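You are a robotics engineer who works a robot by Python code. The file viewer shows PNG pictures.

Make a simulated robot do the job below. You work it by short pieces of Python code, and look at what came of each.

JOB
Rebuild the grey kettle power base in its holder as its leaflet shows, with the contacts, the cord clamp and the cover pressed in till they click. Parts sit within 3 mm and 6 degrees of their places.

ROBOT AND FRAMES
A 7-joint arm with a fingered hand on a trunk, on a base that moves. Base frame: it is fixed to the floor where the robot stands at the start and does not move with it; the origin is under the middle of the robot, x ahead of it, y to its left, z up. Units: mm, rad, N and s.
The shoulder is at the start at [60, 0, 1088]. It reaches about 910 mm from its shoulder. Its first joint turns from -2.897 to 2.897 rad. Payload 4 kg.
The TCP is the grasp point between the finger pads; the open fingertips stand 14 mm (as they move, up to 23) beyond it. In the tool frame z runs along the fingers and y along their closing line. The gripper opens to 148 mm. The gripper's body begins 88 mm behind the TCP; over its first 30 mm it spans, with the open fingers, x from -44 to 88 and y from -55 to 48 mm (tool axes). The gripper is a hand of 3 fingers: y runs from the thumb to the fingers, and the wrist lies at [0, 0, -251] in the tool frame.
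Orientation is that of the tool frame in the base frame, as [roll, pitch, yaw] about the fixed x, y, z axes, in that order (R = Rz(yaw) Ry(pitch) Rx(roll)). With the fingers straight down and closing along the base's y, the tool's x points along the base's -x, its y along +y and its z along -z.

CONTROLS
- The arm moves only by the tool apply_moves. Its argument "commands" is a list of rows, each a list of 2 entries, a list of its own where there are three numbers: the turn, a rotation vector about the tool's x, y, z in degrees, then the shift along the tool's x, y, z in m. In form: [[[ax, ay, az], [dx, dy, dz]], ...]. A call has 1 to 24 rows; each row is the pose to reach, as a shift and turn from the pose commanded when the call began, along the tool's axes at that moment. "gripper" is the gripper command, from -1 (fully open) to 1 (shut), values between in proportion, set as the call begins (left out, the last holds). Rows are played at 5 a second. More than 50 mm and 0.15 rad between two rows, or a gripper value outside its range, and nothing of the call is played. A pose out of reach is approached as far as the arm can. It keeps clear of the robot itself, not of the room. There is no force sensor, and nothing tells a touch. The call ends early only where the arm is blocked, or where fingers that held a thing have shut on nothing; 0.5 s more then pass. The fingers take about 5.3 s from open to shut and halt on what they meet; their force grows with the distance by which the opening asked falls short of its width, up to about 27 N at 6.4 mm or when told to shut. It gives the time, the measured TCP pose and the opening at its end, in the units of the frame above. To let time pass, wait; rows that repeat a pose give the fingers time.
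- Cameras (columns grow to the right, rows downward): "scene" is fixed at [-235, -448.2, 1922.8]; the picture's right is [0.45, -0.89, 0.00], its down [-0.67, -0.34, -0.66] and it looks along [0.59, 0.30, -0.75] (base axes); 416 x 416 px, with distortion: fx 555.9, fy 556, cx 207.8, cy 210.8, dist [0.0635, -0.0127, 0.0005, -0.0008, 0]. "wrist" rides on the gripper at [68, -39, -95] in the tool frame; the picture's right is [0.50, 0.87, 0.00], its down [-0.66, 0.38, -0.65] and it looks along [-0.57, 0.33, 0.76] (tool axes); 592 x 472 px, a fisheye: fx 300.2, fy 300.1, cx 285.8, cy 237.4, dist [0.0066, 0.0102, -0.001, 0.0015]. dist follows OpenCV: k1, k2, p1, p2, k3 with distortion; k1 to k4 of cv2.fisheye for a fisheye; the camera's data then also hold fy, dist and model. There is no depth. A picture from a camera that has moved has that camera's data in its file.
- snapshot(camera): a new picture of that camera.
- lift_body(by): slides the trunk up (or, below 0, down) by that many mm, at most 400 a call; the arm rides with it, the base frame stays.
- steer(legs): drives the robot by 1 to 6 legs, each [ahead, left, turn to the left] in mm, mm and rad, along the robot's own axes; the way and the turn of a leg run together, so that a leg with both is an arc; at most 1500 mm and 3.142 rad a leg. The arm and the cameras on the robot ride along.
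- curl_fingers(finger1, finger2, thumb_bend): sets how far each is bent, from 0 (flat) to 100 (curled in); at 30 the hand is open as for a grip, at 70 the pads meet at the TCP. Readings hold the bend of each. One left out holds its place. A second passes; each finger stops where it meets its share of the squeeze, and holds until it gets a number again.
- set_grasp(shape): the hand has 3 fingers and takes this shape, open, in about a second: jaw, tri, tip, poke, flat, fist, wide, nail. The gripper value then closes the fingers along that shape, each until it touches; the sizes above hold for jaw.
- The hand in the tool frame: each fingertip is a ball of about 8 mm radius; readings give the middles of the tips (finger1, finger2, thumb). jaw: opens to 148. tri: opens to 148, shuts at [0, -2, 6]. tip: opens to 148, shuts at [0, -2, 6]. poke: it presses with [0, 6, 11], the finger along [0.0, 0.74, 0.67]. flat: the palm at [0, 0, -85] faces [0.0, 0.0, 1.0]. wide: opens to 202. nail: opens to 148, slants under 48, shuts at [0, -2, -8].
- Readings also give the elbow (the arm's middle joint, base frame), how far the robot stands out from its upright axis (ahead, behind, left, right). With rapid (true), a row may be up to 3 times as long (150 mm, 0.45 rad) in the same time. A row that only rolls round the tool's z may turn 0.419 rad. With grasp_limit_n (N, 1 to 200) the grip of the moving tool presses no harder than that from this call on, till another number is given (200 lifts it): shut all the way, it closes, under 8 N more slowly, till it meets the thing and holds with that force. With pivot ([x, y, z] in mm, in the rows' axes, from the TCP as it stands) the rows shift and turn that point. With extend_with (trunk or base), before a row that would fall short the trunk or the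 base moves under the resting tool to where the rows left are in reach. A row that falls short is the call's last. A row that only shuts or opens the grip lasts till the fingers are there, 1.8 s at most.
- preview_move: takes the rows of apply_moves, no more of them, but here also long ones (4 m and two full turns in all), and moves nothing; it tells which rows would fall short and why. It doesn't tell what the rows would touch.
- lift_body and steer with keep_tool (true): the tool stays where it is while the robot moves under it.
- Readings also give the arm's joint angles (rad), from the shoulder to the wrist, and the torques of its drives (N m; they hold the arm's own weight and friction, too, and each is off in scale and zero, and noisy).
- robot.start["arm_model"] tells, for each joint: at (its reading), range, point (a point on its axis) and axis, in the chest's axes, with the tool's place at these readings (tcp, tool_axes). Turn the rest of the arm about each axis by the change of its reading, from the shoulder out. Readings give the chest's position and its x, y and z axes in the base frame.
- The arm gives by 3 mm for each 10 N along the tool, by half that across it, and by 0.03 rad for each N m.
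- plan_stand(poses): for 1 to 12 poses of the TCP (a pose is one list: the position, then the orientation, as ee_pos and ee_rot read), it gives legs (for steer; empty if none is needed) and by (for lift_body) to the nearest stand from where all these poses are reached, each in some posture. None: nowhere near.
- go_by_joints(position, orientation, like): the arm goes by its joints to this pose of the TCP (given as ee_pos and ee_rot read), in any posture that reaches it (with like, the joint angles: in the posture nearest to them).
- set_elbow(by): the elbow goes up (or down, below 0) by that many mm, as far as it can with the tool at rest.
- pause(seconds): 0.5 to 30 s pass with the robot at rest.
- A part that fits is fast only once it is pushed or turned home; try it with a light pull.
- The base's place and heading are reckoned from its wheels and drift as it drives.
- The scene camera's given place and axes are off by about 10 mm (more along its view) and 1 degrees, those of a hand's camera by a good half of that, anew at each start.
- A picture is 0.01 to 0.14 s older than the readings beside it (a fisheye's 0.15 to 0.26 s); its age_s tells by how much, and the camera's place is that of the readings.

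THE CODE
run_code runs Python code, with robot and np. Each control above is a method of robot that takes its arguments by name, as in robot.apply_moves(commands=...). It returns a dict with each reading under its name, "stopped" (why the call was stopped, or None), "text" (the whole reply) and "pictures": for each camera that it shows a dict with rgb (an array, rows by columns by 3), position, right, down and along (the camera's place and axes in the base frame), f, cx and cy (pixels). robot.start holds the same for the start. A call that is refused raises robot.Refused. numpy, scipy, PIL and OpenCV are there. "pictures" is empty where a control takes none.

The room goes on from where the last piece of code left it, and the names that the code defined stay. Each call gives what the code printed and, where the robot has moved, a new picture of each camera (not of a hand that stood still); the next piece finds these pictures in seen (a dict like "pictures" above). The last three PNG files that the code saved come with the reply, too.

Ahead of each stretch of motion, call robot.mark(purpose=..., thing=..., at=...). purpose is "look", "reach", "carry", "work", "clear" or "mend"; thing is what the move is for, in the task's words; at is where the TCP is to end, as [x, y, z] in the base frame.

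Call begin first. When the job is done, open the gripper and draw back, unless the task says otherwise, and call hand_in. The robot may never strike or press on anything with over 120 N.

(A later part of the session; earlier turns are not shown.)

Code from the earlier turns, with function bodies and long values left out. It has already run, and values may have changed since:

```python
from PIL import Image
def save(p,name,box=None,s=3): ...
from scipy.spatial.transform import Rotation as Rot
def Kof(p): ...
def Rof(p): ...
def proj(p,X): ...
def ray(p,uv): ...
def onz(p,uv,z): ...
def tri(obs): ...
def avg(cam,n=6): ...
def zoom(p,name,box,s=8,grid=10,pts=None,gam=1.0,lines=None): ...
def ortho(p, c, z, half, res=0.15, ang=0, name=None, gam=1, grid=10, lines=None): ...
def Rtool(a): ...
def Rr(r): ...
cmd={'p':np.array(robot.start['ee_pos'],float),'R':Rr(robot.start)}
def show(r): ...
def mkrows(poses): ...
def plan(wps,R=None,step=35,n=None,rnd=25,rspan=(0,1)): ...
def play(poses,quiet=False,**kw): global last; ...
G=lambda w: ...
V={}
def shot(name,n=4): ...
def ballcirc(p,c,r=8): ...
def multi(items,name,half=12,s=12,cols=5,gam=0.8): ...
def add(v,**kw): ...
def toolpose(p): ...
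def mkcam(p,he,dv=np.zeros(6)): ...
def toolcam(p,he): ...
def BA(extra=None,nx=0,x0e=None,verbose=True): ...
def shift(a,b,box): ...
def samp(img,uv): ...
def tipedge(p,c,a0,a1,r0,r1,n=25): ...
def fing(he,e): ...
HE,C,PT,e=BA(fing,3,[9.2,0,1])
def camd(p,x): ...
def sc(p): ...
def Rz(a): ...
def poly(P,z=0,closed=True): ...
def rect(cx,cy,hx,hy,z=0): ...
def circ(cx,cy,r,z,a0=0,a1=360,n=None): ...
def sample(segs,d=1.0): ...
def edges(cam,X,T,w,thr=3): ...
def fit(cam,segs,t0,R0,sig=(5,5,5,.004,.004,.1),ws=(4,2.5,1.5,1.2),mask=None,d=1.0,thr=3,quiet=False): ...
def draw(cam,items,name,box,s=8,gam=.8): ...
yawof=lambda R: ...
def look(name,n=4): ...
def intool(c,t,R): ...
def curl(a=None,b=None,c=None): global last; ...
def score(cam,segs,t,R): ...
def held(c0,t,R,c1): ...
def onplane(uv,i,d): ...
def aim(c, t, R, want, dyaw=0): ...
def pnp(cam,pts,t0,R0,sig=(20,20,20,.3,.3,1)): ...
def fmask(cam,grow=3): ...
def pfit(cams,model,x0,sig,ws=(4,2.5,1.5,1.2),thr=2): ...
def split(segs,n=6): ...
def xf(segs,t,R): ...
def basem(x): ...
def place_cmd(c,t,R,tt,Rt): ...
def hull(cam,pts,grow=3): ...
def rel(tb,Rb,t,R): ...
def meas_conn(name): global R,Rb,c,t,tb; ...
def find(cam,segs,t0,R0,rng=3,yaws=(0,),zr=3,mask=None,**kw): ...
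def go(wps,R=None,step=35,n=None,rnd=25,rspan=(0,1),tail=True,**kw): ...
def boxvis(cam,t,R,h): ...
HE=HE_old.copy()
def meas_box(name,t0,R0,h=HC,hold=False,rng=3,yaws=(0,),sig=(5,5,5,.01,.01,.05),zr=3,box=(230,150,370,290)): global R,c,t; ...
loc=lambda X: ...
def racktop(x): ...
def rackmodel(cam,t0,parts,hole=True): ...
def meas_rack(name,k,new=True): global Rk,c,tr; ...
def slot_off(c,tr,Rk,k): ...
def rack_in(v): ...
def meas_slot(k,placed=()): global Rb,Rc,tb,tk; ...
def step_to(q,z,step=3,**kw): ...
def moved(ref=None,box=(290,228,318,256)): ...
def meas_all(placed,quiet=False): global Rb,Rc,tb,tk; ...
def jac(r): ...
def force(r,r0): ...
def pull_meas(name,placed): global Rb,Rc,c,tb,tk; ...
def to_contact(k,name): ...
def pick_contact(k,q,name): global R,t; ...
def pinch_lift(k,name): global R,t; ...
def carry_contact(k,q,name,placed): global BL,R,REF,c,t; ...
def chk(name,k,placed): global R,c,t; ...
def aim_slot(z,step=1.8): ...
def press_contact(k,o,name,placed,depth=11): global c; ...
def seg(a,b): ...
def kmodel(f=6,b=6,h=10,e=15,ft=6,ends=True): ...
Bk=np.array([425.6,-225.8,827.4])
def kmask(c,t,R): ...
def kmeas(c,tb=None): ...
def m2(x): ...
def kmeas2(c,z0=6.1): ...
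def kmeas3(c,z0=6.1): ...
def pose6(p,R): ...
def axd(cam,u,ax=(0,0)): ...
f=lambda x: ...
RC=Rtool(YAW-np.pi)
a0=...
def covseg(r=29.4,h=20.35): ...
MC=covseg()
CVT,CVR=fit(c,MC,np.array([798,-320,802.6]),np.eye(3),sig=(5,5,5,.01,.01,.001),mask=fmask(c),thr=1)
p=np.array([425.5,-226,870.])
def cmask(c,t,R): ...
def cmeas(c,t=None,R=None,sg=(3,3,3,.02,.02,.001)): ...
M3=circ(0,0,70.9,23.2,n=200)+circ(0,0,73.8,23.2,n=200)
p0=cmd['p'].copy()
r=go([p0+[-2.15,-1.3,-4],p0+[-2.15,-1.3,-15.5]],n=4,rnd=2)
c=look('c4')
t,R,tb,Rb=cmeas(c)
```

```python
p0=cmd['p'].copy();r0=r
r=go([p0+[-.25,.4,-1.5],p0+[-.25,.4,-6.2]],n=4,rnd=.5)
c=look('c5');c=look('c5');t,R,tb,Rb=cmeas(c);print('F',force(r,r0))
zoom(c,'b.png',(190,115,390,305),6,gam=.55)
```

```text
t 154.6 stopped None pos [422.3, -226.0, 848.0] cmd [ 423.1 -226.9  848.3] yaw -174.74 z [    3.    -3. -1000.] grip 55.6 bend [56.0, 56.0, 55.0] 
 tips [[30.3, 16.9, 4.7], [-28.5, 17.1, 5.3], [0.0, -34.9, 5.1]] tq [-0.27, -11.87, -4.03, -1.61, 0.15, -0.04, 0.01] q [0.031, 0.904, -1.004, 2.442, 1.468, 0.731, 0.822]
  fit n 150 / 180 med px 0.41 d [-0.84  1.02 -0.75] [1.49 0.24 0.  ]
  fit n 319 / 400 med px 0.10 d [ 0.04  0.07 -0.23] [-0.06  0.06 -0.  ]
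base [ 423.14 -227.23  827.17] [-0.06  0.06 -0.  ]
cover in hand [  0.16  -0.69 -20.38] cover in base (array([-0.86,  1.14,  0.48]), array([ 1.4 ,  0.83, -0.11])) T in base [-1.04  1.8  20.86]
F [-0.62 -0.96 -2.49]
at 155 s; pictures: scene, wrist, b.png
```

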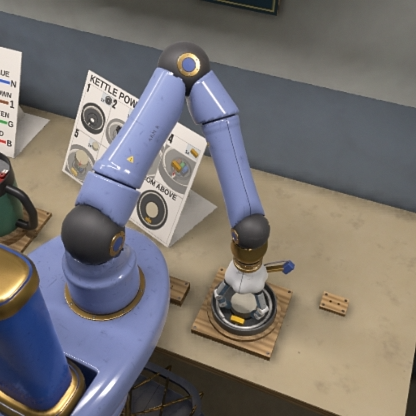

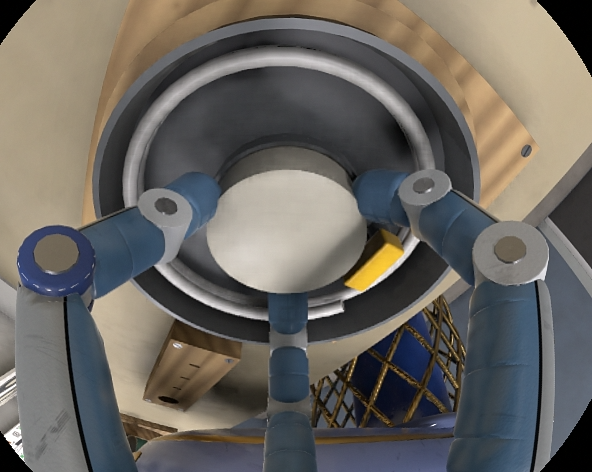

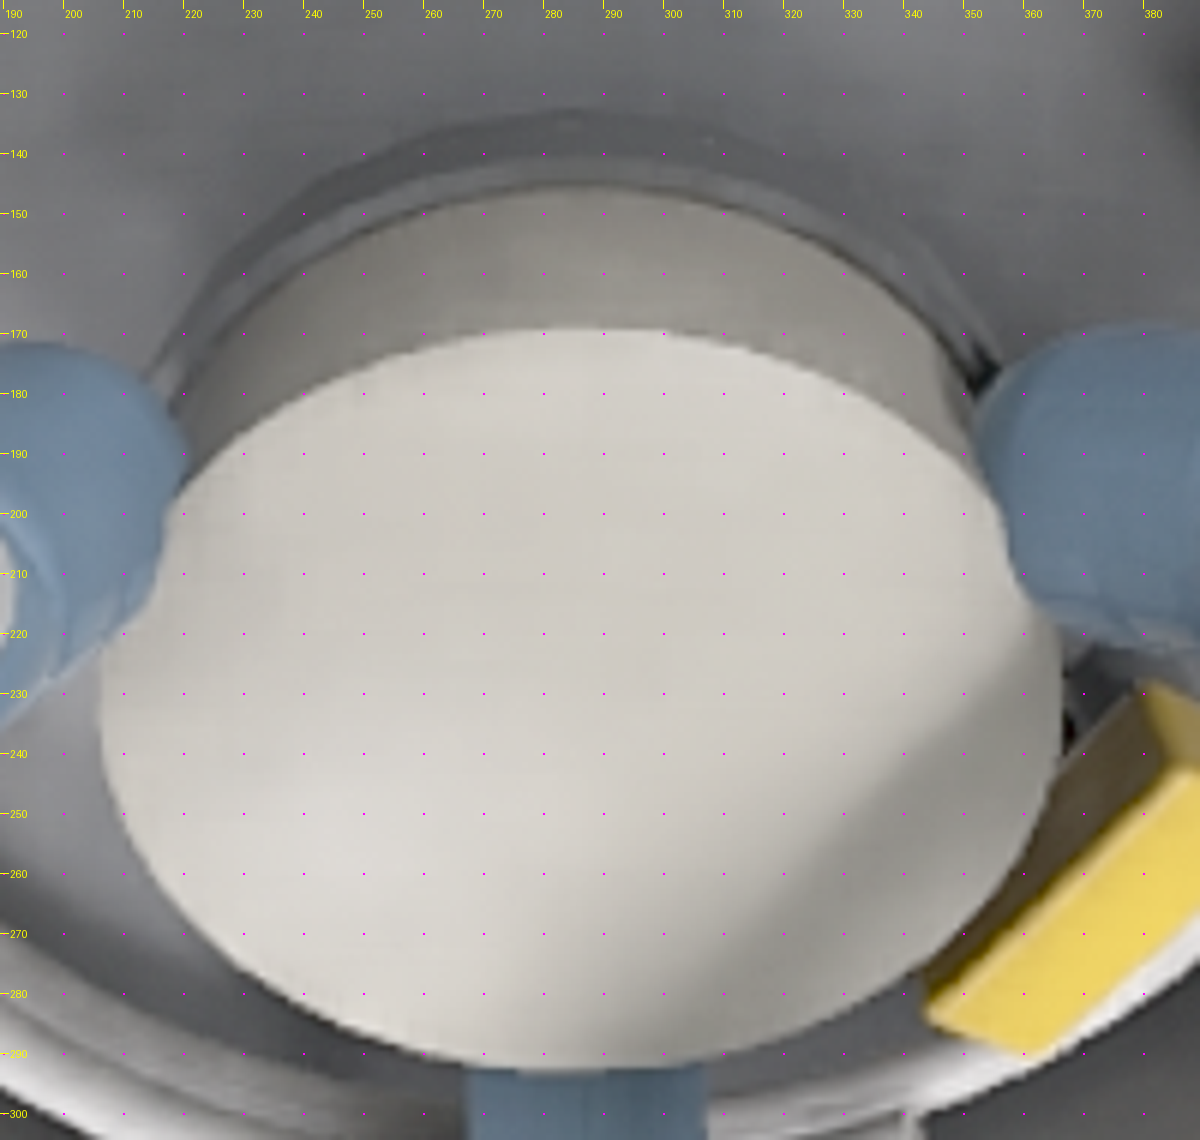

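```python
MC=circ(0,0,29.4,20.35,n=120)
def ctop(c):
    tb,Rb=find(c,M3,Bk,np.eye(3),rng=5,mask=cmask(c,np.array([423,-227.2,828]),np.eye(3)),sig=(5,5,5,.005,.005,.001),quiet=True)
    t,R=fit(c,circ(0,0,29.4,0,n=160),tb+[0,0,21],Rb,sig=(3,3,3,.02,.02,.001),mask=fmask(c),thr=1,ws=(5,3,2,1.5,1.2))
    t2,R2=fit(c,circ(0,0,29.4,0,n=160),tb+[0,0,21],Rb,sig=(3,3,3,.0005,.0005,.001),mask=fmask(c),thr=1,ws=(5,3,2,1.5,1.2),quiet=True)
    print('top in base',rel(tb,Rb,t,R),'level fit',rel(tb,Rb,t2,R2)[0],'T in base',Rb.T@(c['T']-tb));return t,R,tb,Rb
ctop(c);r0=r
p=cmd['p'].copy()
robot.mark(purpose='work',thing='cover',at=[float(p[0]),float(p[1]),846.])
r=go([p+[0,0,-9.5]],n=5,gripper=G(44),grasp_limit_n=24)
c=look('c6');c=look('c6');ctop(c);print('F',force(r,r0))
zoom(c,'b.png',(190,115,390,305),6,gam=.55)
```

```text
fit n 125 / 160 med px 0.10 d [0.15 0.   0.86] [-0.03  0.09  0.  ]
top in base (array([ 0.13, -0.02, 21.86]), array([-0.03,  0.09,  0.  ])) level fit [ 0.13 -0.04 21.88] T in base [-1.04  1.8  20.86]
t 156.1 stopped None pos [422.8, -226.3, 846.8] cmd [ 423.1 -226.9  838.8] yaw -174.68 z [    9.    -5. -1000.] grip 55.5 bend [56.0, 57.0, 55.0] 
 tips [[28.6, 17.0, 4.4], [-28.6, 16.0, 5.1], [0.1, -33.7, 4.6]] tq [0.26, -6.45, -0.21, 0.52, -0.18, -0.56, 0.05] q [0.042, 0.909, -0.993, 2.442, 1.485, 0.728, 0.803]
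  fit n 120 / 160 med px 0.10 d [ 0.18 -0.01  0.87] [-0.18  0.06  0.  ]
top in base (array([ 0.17, -0.04, 21.87]), array([-0.18,  0.06,  0.  ])) level fit [ 0.12 -0.02 21.82] T in base [-1.26  1.94 18.54]
F [ 2.68  0.46 24.82]
at 156 s; pictures: scene, wrist, b.png
```

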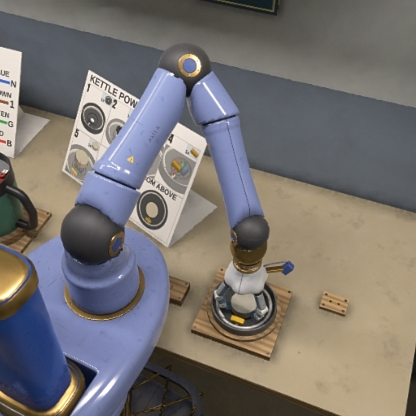

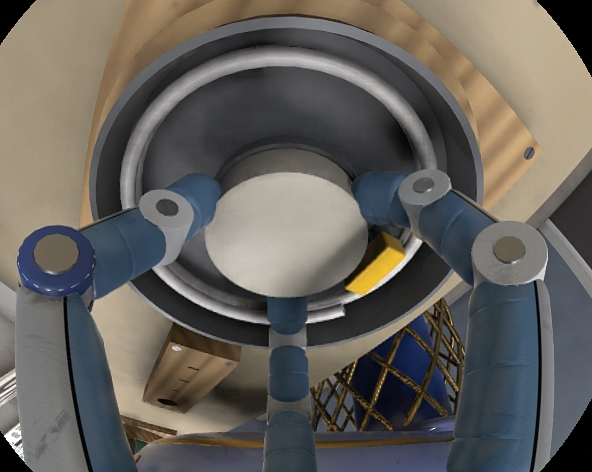

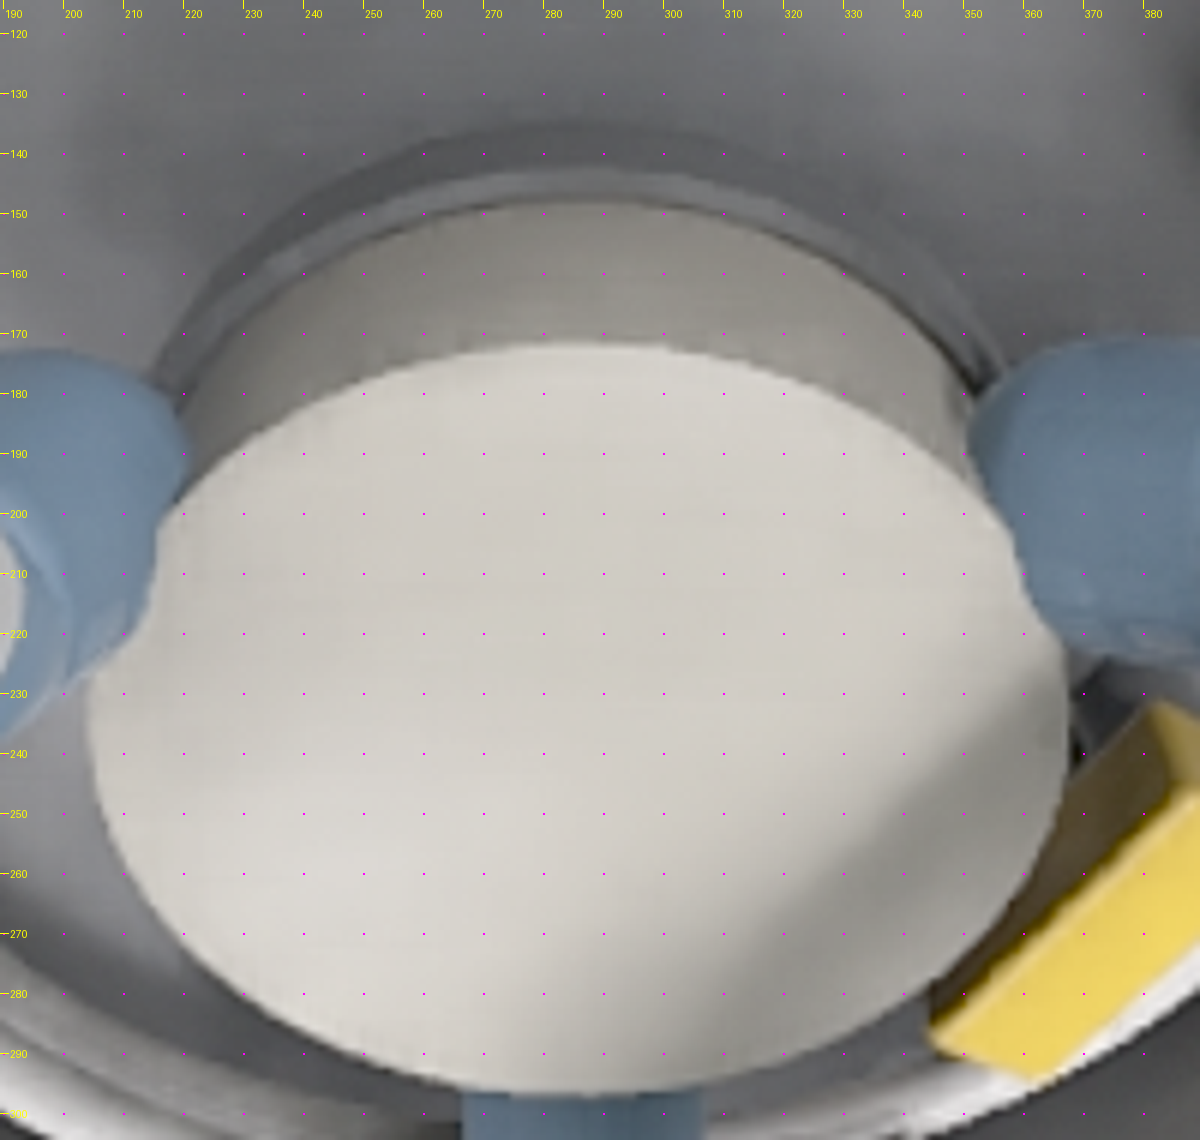

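```python
r=play([(np.array([p[0],p[1],843.]),cmd['R']),(np.array([p[0],p[1],846.]),cmd['R'])])
r=play([(cmd['p'],cmd['R'])],gripper=G(66))
r=go([[p[0],p[1],868.5]],n=4)
pc=np.array([p[0]+1.0,p[1]-1.8,866.])
r=go([pc],n=9,gripper=1,grasp_limit_n=10)
c=look('c7');c=look('c7');ctop(c)
zoom(c,'b.png',(190,100,390,290),6,gam=.55)
```

```text
t 156.8 stopped None pos [423.8, -226.2, 847.0] cmd [ 423.1 -226.9  846. ] yaw -174.62 z [    5.    -4. -1000.] grip 55.4 bend [56.0, 57.0, 55.0] 
 tips [[28.6, 17.0, 4.4], [-28.6, 16.0, 5.1], [0.1, -33.7, 4.6]] tq [-0.23, -9.9, -3.24, -1.08, -0.06, -0.32, 0.06] q [0.037, 0.904, -0.998, 2.443, 1.473, 0.728, 0.813]
t 158.1 stopped None pos [422.7, -225.1, 844.1] cmd [ 423.1 -226.9  846. ] yaw -174.63 z [    3.    -2. -1000.] grip 65.1 bend [53.0, 53.0, 52.0] 
 tips [[33.6, 20.1, 5.1], [-35.2, 20.2, 5.5], [0.3, -39.9, 5.7]] tq [-0.31, -11.57, -4.17, -1.18, 0.06, -0.06, 0.04] q [0.04, 0.909, -0.991, 2.442, 1.48, 0.726, 0.812]
t 159.4 stopped None pos [421.7, -225.7, 867.8] cmd [ 423.1 -226.9  868.5] yaw -174.68 z [    3.    -3. -1000.] grip 64.9 bend [52.0, 52.0, 52.0] 
 tips [[35.6, 20.7, 5.9], [-35.0, 19.7, 5.6], [0.3, -39.9, 5.7]] tq [0.03, -10.54, -4.05, -2.04, 0.0, -0.05, 0.06] q [-0.009, 0.852, -1.065, 2.45, 1.372, 0.737, 0.888]
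t 164.1 stopped None pos [423.9, -227.1, 864.9] cmd [ 424.1 -228.7  866. ] yaw -174.57 z [    4.    -3. -1000.] grip 0.0 bend [70.0, 70.0, 70.0] 
 tips [[5.9, 3.0, 7.1], [-5.5, 2.7, 6.8], [0.1, -7.2, 5.5]] tq [-0.34, -11.19, -4.2, -1.68, 0.03, -0.06, 0.04] q [0.002, 0.86, -1.054, 2.443, 1.381, 0.737, 0.883]
  fit n 97 / 160 med px 0.12 d [ 0.13 -0.    0.94] [-0.08  0.08 -0.  ]
top in base (array([ 0.14, -0.01, 21.94]), array([-0.08,  0.08, -0.  ])) level fit [ 0.14  0.   21.94] T in base [ 0.08  0.4  37.34]
at 164 s; pictures: scene, wrist, b.png
```

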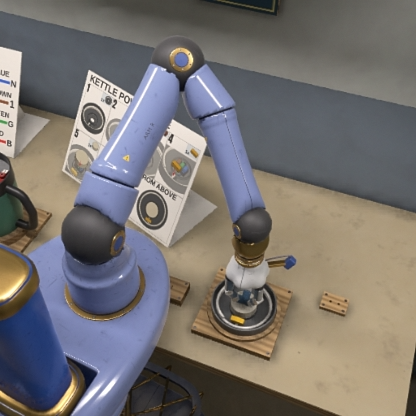

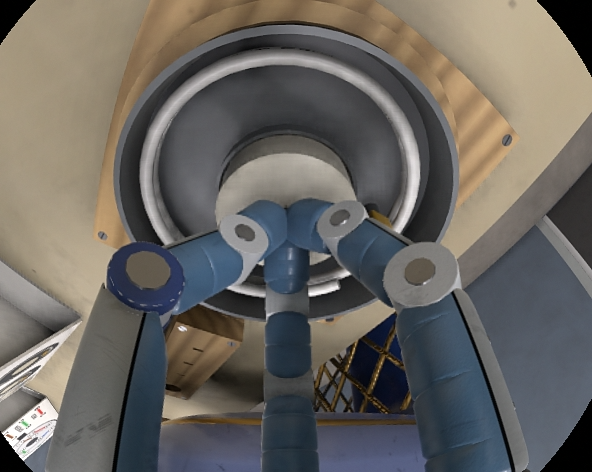

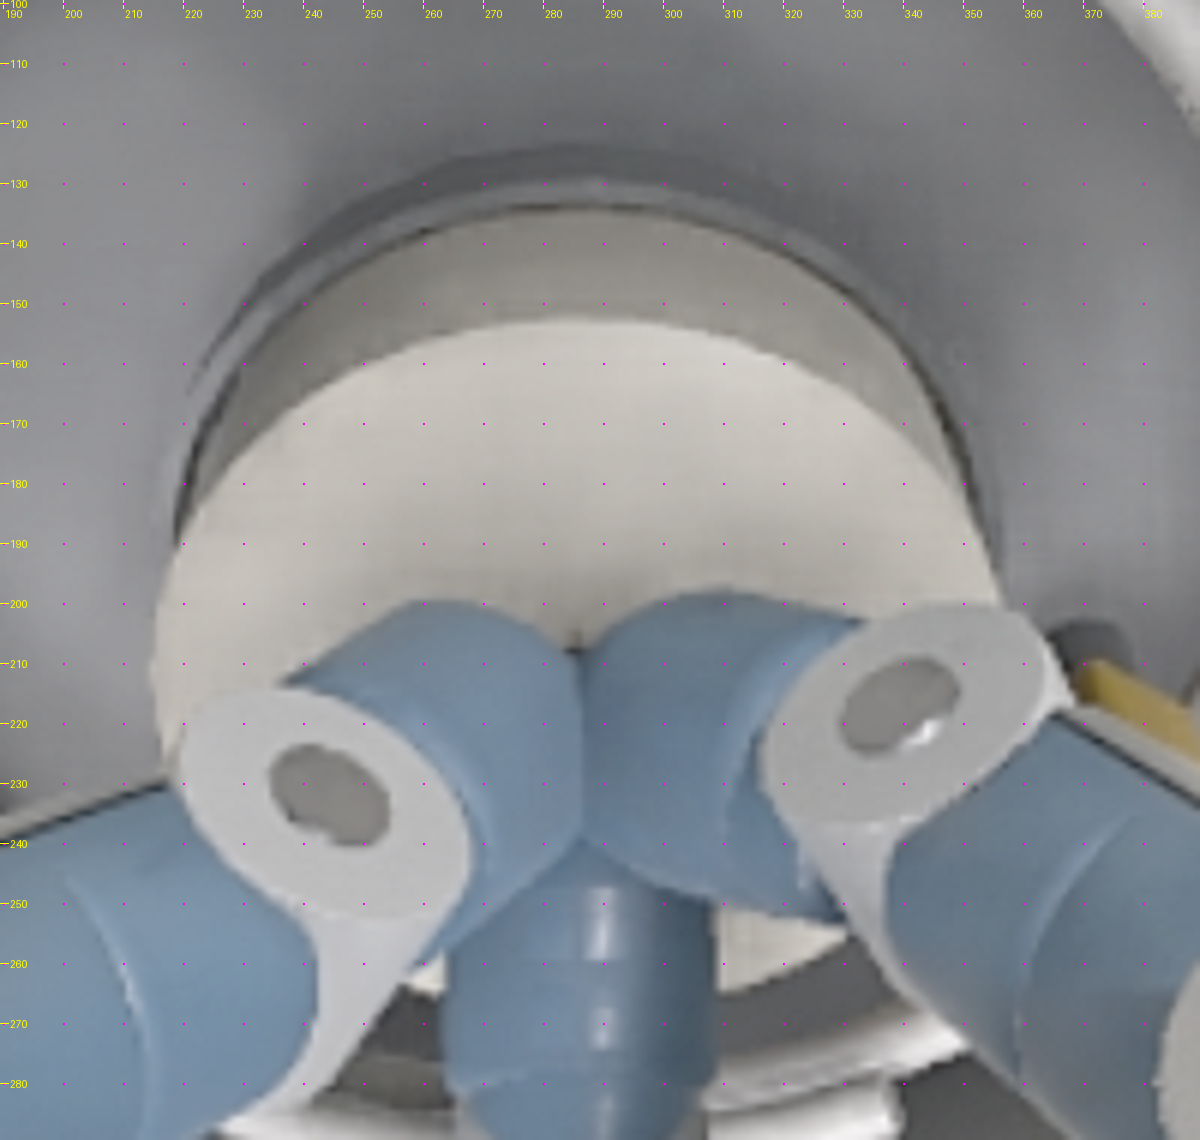

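```python
r0=r
r=go([pc+[0,0,-15.5]],n=6)
c=look('c8');c=look('c8');ctop(c);print('F',force(r,r0))
zoom(c,'b.png',(190,100,390,290),6,gam=.55)
```

```text
t 165.8 stopped None pos [424.2, -228.5, 862.1] cmd [ 424.1 -228.7  850.5] yaw -174.68 z [    8.    -6. -1000.] grip 0.0 bend [71.0, 71.0, 70.0] 
 tips [[6.4, 2.5, 5.7], [-5.8, 2.8, 4.6], [-0.4, -7.4, 5.1]] tq [0.36, -3.69, 1.93, 0.72, 0.02, -0.84, 0.07] q [0.017, 0.866, -1.038, 2.44, 1.398, 0.733, 0.866]
  fit n 95 / 160 med px 0.10 d [ 0.17 -0.09  0.94] [-0.19  0.09  0.  ]
top in base (array([ 0.18, -0.11, 21.94]), array([-0.19,  0.09,  0.  ])) level fit [ 0.16 -0.07 21.9 ] T in base [-0.41  0.3  34.72]
F [ 1.37  2.5  39.95]
at 166 s; pictures: scene, wrist, b.png
```

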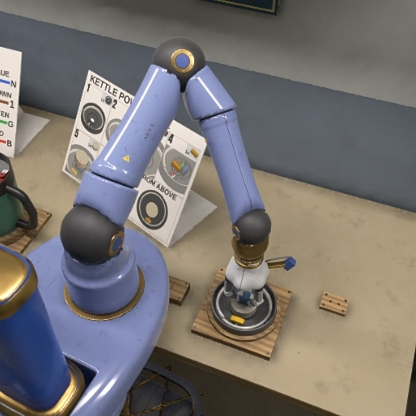

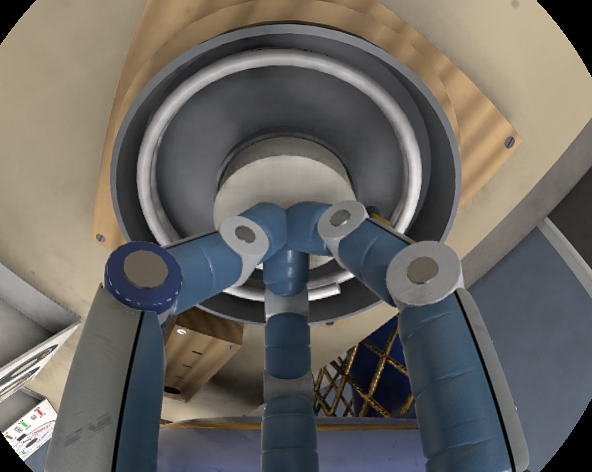

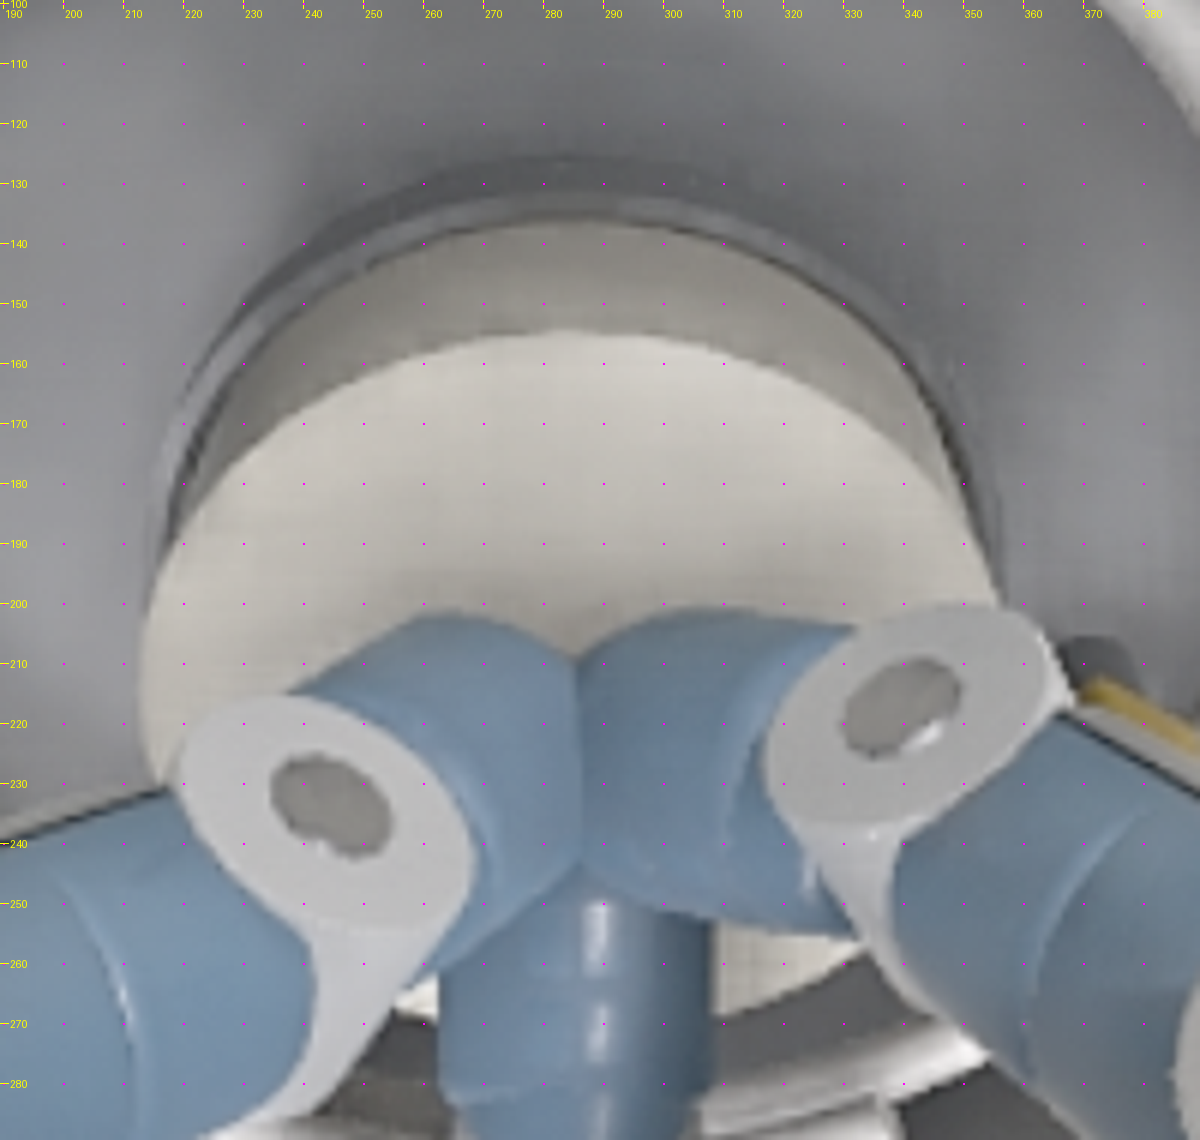

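```python
r=go([pc+[0,0,-22]],n=4)
c=look('c9');c=look('c9');ctop(c);print('F',force(r,r0))
zoom(c,'b.png',(190,100,390,290),6,gam=.55)
```

```text
t 167.2 stopped stopped in row 5: the arm was blocked; the commanded pose is now the measured one pos [424.4, -229.5, 863.0] cmd [ 424.1 -228.7  844. ] yaw -174.62 z [   12.    -7. -1000.] grip 0.0 bend [71.0, 71.0, 70.0] 
 tips [[5.7, 3.8, 5.8], [-5.8, 3.2, 5.8], [0.7, -6.5, 6.0]] tq [0.28, -9.2, -2.56, -0.48, -0.14, -0.09, 0.01] q [0.019, 0.855, -1.04, 2.44, 1.395, 0.728, 0.866]
!!! time_s: 167.2
ee_pos: [424.4, -229.5, 863.0]
ee_rot: [-3.13, -0.008, -1.477]
grip_width: 0.0
shape: jaw
bend: [71.0, 71.0, 70.0]
fingertips: [[5.7, 3.8, 5.8], [-5.8, 3.2, 5.8], [0.7, -6.5, 6.0]]
joint angles: [0.019, 0.855, -1.04, 2.44, 1.395, 0.728, 0.866]
joint torques: [0.28, -9.2, -2.56, -0.48, -0.14, -0.09, 0.01]
elbow: [515.8, -28.0, 1349.2]
joints allow a turn about the tool's z of: [2.094, -6.283]
trunk travel left (down, up): [-580.0, 10.0]
robot x, y, heading: [191.7, 8.9, 0.0]
stands out: [405.0, 323.0, 308.0, 330.0]
chest position: [190.0, 9.6, 1143.5]
chest axes: [[1.0, 0.0019, 0.0001], [-0.0019, 1.0, -0.0004], [-0.0001, 0.0004, 1.0]]
stopped in row 5: the arm was blocked; the commanded pose is now the measured one
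  fit n 91 / 160 med px 0.11 d [ 0.14 -0.03  0.95] [-0.16  0.04 -0.  ]
top in base (array([ 0.13, -0.06, 21.95]), array([-0.16,  0.04, -0.  ])) level fit [ 0.12 -0.03 21.92] T in base [ 0.85 -1.96 35.13]
F [ 1.3  -0.08  9.59]
at 167 s; pictures: scene, wrist, b.png
```

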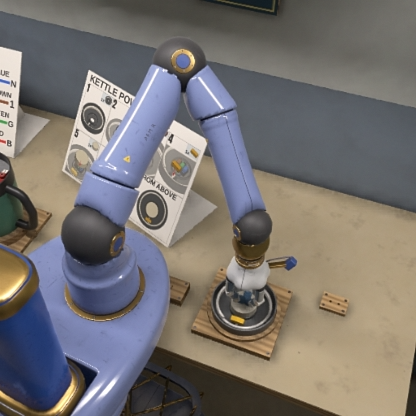

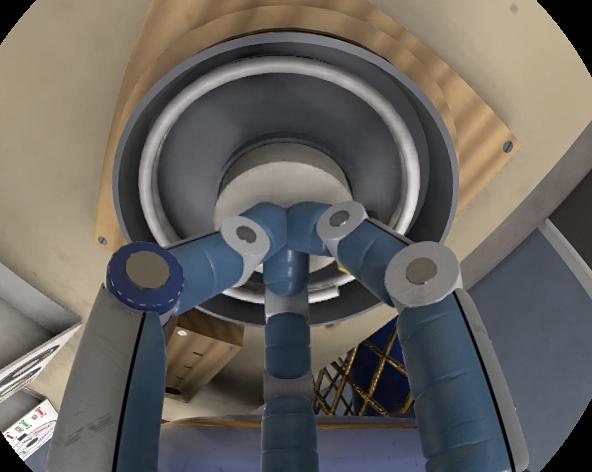

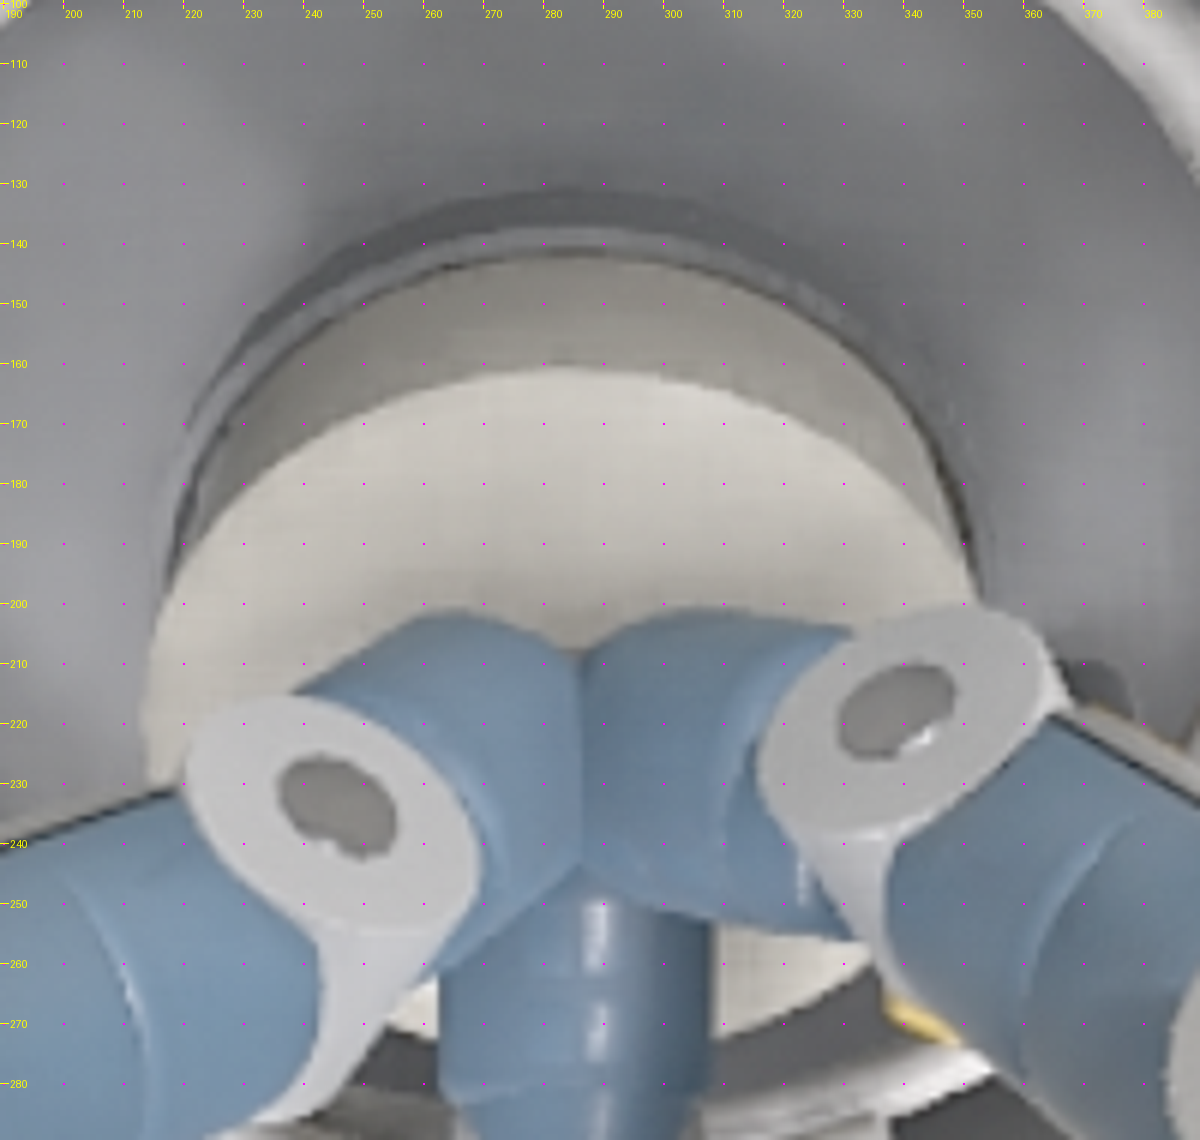

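```python
cmd['p']=np.array([425.,-230.7,861.5])
zt=np.array([.008,-.004,-1]);cmd['R']=Rot.from_rotvec(np.cross([0,0,-1],zt)).as_matrix()@RC
robot.mark(purpose='work',thing='cover',at=[424.,-228.5,848.])
r=play([(np.array([424.6,-229.8,866.5]),cmd['R'])])
r=go([[423.8,-228.2,868.5]],RC,n=10,gripper=G(70))
c=look('c10');c=look('c10');t,R,tb,Rb=ctop(c)
zoom(c,'b.png',(170,100,410,300),5,gam=.55)
```

```text
t 167.7 stopped None pos [423.5, -227.7, 866.4] cmd [ 424.6 -229.8  866.5] yaw -174.62 z [   12.    -5. -1000.] grip 0.0 bend [71.0, 71.0, 70.0] 
 tips [[5.7, 3.8, 5.8], [-5.8, 3.2, 5.8], [0.7, -6.5, 6.0]] tq [-0.44, -11.13, -4.11, -1.78, 0.04, -0.09, 0.07] q [0.009, 0.845, -1.051, 2.447, 1.381, 0.728, 0.876]
t 170.9 stopped None pos [423.1, -226.0, 868.7] cmd [ 423.8 -228.2  868.5] yaw -174.74 z [   -0.    -2. -1000.] grip 69.6 bend [51.0, 51.0, 51.0] 
 tips [[37.2, 21.4, 6.3], [-38.1, 20.5, 6.1], [-0.1, -42.5, 6.3]] tq [-0.06, -10.8, -4.1, -1.76, 0.03, -0.06, 0.03] q [-0.003, 0.845, -1.059, 2.447, 1.356, 0.73, 0.901]
  fit n 158 / 160 med px 0.10 d [ 0.19 -0.03  0.96] [-0.14  0.12  0.  ]
top in base (array([ 0.19, -0.04, 21.96]), array([-0.14,  0.12,  0.  ])) level fit [ 0.17 -0.04 21.95] T in base [-0.86  1.8  40.73]
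at 171 s; pictures: scene, wrist, b.png
```

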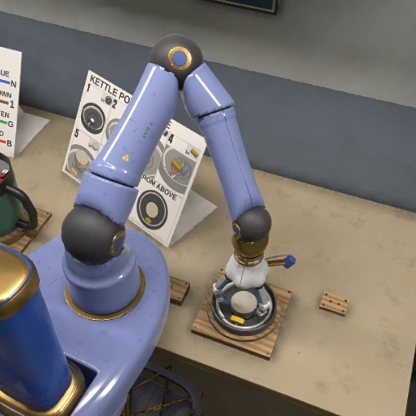

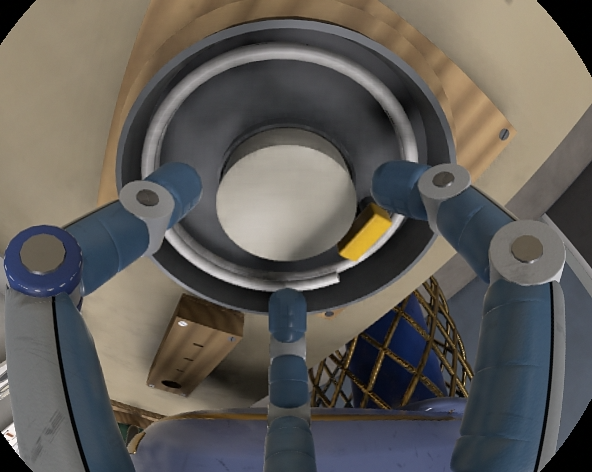

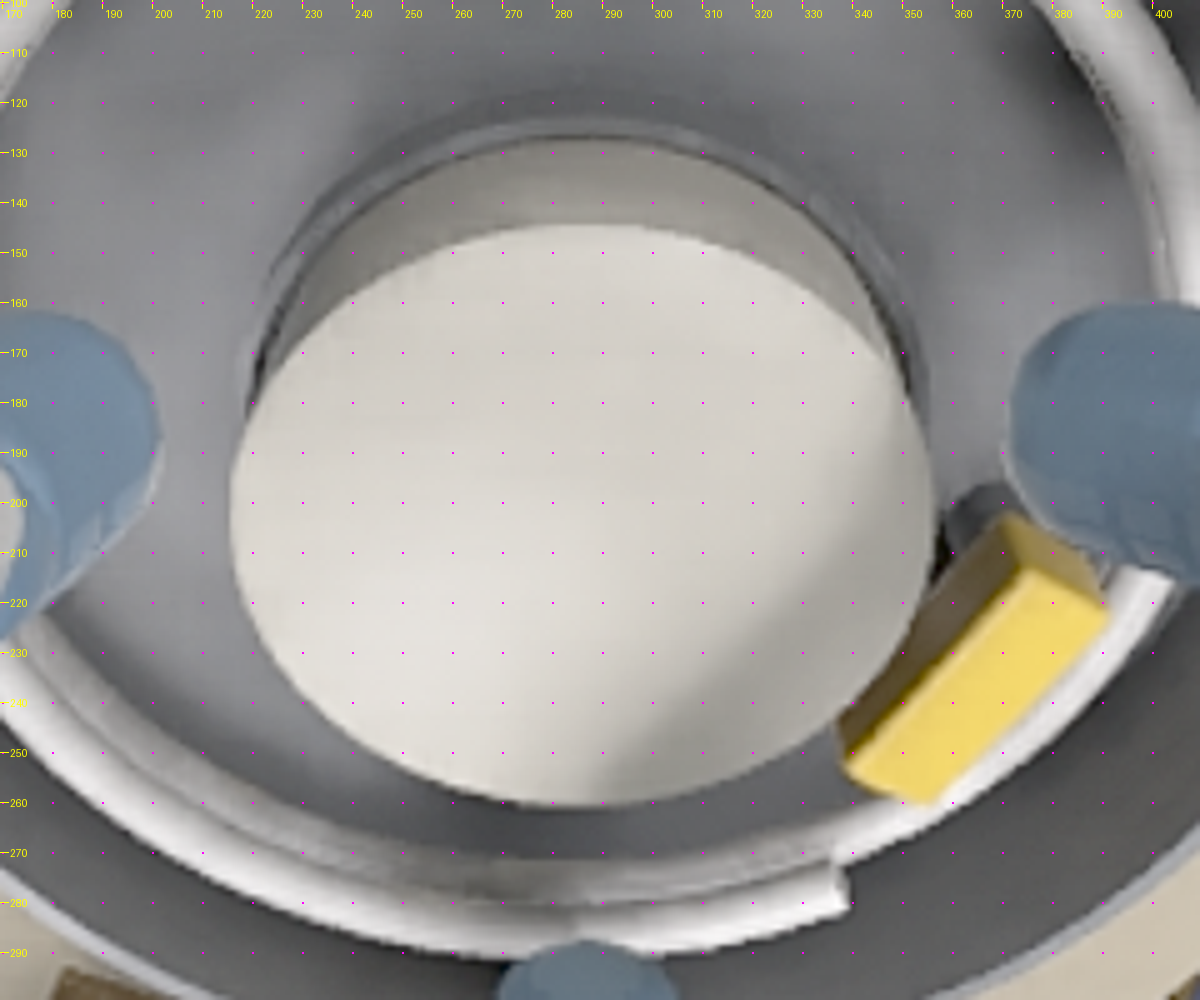

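```python
p=np.array([423.8,-228.3,849.])
r=go([p],n=3,gripper=G(64))
r=play([(cmd['p'],cmd['R'])],gripper=G(48),grasp_limit_n=9)
c=look('c11');c=look('c11');ctop(c);r0=r
r=go([p+[0,0,2.6]],n=2)
c=look('c12');c=look('c12');ctop(c);print('F',force(r,r0))
zoom(C['c11'],'a.png',(70,0,550,360),2,gam=.7)
zoom(c,'b.png',(70,0,550,360),2,gam=.7)
```

```text
t 172.2 stopped None pos [424.1, -227.0, 847.6] cmd [ 423.8 -228.3  849. ] yaw -174.74 z [   -0.    -2. -1000.] grip 63.0 bend [53.0, 53.0, 53.0] 
 tips [[33.9, 20.3, 5.3], [-34.5, 20.1, 6.5], [0.1, -39.7, 6.4]] tq [-0.04, -11.27, -3.92, -1.61, 0.1, -0.08, 0.0] q [0.044, 0.888, -0.99, 2.435, 1.443, 0.712, 0.841]
t 173.2 stopped None pos [424.1, -227.1, 847.1] cmd [ 423.8 -228.3  849. ] yaw -174.74 z [   -0.    -2. -1000.] grip 54.0 bend [56.0, 56.0, 55.0] 
 tips [[29.4, 17.2, 6.1], [-29.8, 17.2, 6.4], [0.2, -35.2, 6.2]] tq [-0.27, -11.61, -4.56, -1.66, 0.01, -0.06, 0.08] q [0.045, 0.89, -0.988, 2.435, 1.445, 0.71, 0.84]
  fit n 126 / 160 med px 0.10 d [ 0.19 -0.06  0.99] [-0.18  0.02 -0.  ]
top in base (array([ 0.18, -0.07, 21.99]), array([-0.18,  0.02, -0.  ])) level fit [ 0.12 -0.03 21.92] T in base [-0.46  1.17 20.99]
t 174.1 stopped None pos [423.3, -226.4, 849.3] cmd [ 423.8 -228.3  851.6] yaw -174.74 z [   -0.    -2. -1000.] grip 54.0 bend [56.0, 56.0, 55.0] 
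 tips [[29.4, 17.2, 6.1], [-29.8, 17.2, 6.4], [0.2, -35.2, 6.2]] tq [-0.29, -11.52, -4.44, -1.86, -0.04, -0.01, 0.07] q [0.04, 0.883, -0.995, 2.438, 1.436, 0.712, 0.845]
  fit n 126 / 160 med px 0.10 d [0.14 0.06 0.94] [-0.11  0.04 -0.  ]
top in base (array([ 0.17, -0.04, 21.94]), array([-0.11,  0.04, -0.  ])) level fit [ 0.13 -0.02 21.9 ] T in base [-0.48  1.21 20.88]
F [-0.32  0.24  0.89]
at 174 s; pictures: scene, wrist, a.png, b.png
```

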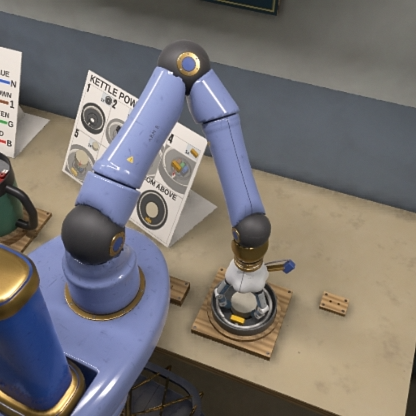

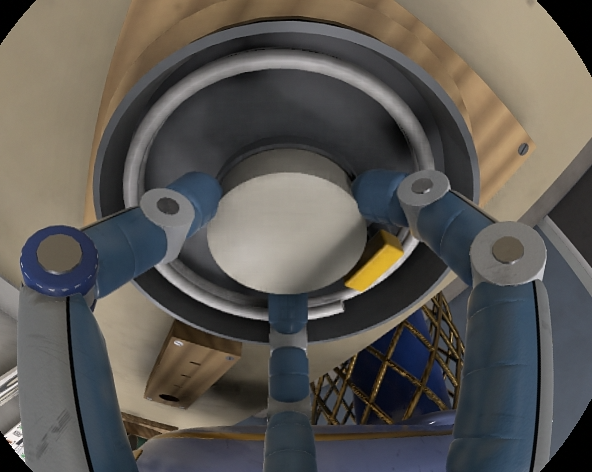

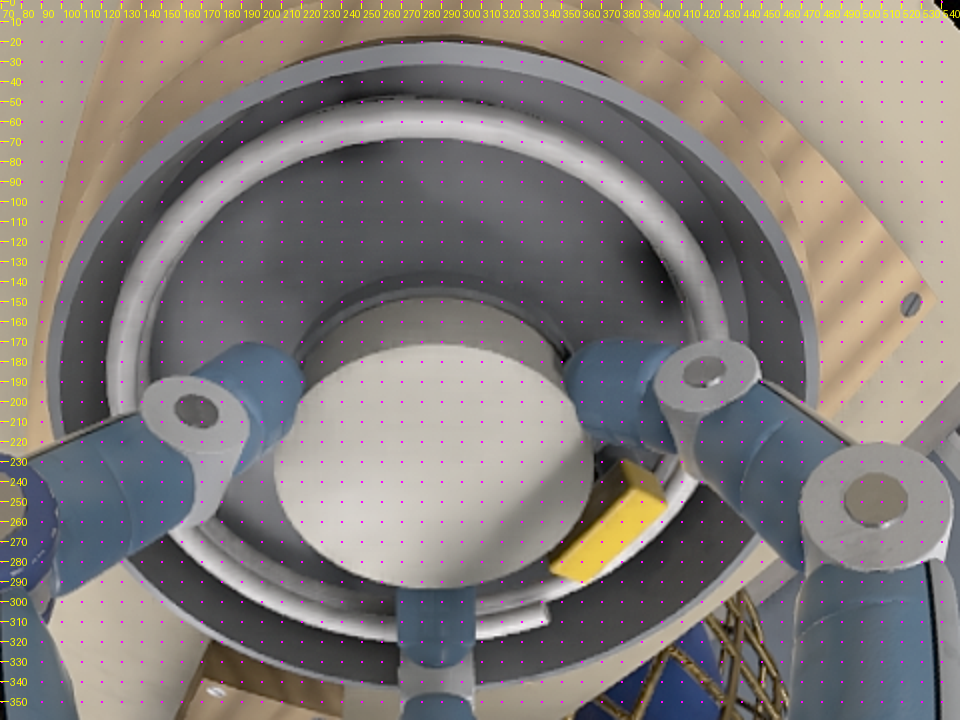

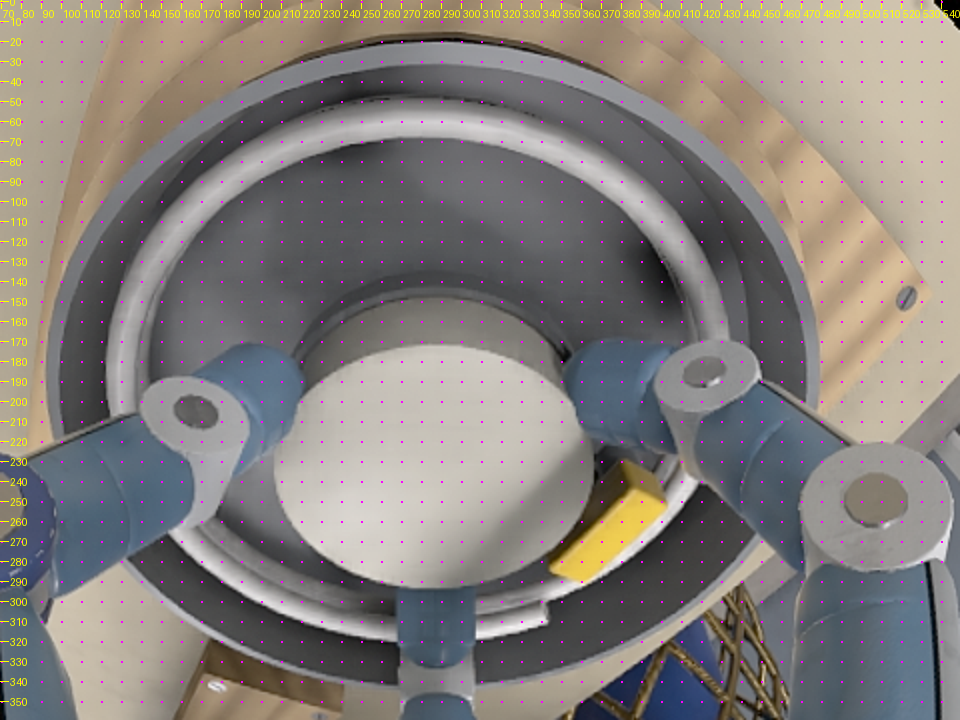

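```python
r=go([p+[0,0,-.4]],n=2)
c=look('c13');c=look('c13');ctop(c);print('F',force(r,r0))
ims=[]
for v in ['w0','w1','w2','w3','w4','w6','w10','w14']:
    cc=mkcam(V[v],HE);u=proj(cc,np.array([[798,-320,813.]]))[0];print(v,cc['position'].round(0),u.round(0))
    u=u.astype(int);zoom(cc,'t.png',(u[0]-25,u[1]-20,u[0]+25,u[1]+20),8,grid=0);ims.append(Image.open('t.png').copy())
w,h=ims[0].size;W=Image.new('RGB',(4*w,2*h))
for i,im in enumerate(ims): W.paste(im,(w*(i%4),h*(i//4)))
W.save('t.png')
zoom(C['w1'],'a.png',(235,115,360,225),9,gam=.7)
zoom(C['w21'],'b.png',(200,105,360,250),7,gam=.6)
```

```text
t 175.0 stopped None pos [423.6, -225.6, 848.1] cmd [ 423.8 -228.3  848.6] yaw -174.74 z [   -0.    -2. -1000.] grip 54.0 bend [56.0, 56.0, 55.0] 
 tips [[29.4, 17.2, 6.1], [-29.8, 17.2, 6.4], [0.2, -35.2, 6.2]] tq [-0.42, -12.13, -4.3, -1.44, 0.04, 0.0, 0.05] q [0.045, 0.888, -0.986, 2.436, 1.447, 0.71, 0.838]
  fit n 126 / 160 med px 0.10 d [ 0.16 -0.01  0.91] [-0.14  0.03  0.  ]
top in base (array([ 0.16, -0.03, 21.91]), array([-0.14,  0.03,  0.  ])) level fit [ 0.12 -0.01 21.86] T in base [-0.45  1.21 20.81]
F [-0.29 -1.06 -1.6 ]
w0 [ 189. -238. 1149.] [114. 308.]
w1 [ 369. -161.  981.] [459. 355.]
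w2 [341.  62. 987.] [364. 403.]
w3 [354. 134. 952.] [336. 429.]
w4 [356. 128. 921.] [338. 443.]
w6 [354. 128. 930.] [338. 439.]
w10 [ 402. -159.  948.] [542. 313.]
w14 [ 402. -163.  926.] [545. 339.]
at 175 s; pictures: scene, wrist, t.png, a.png, b.png
```

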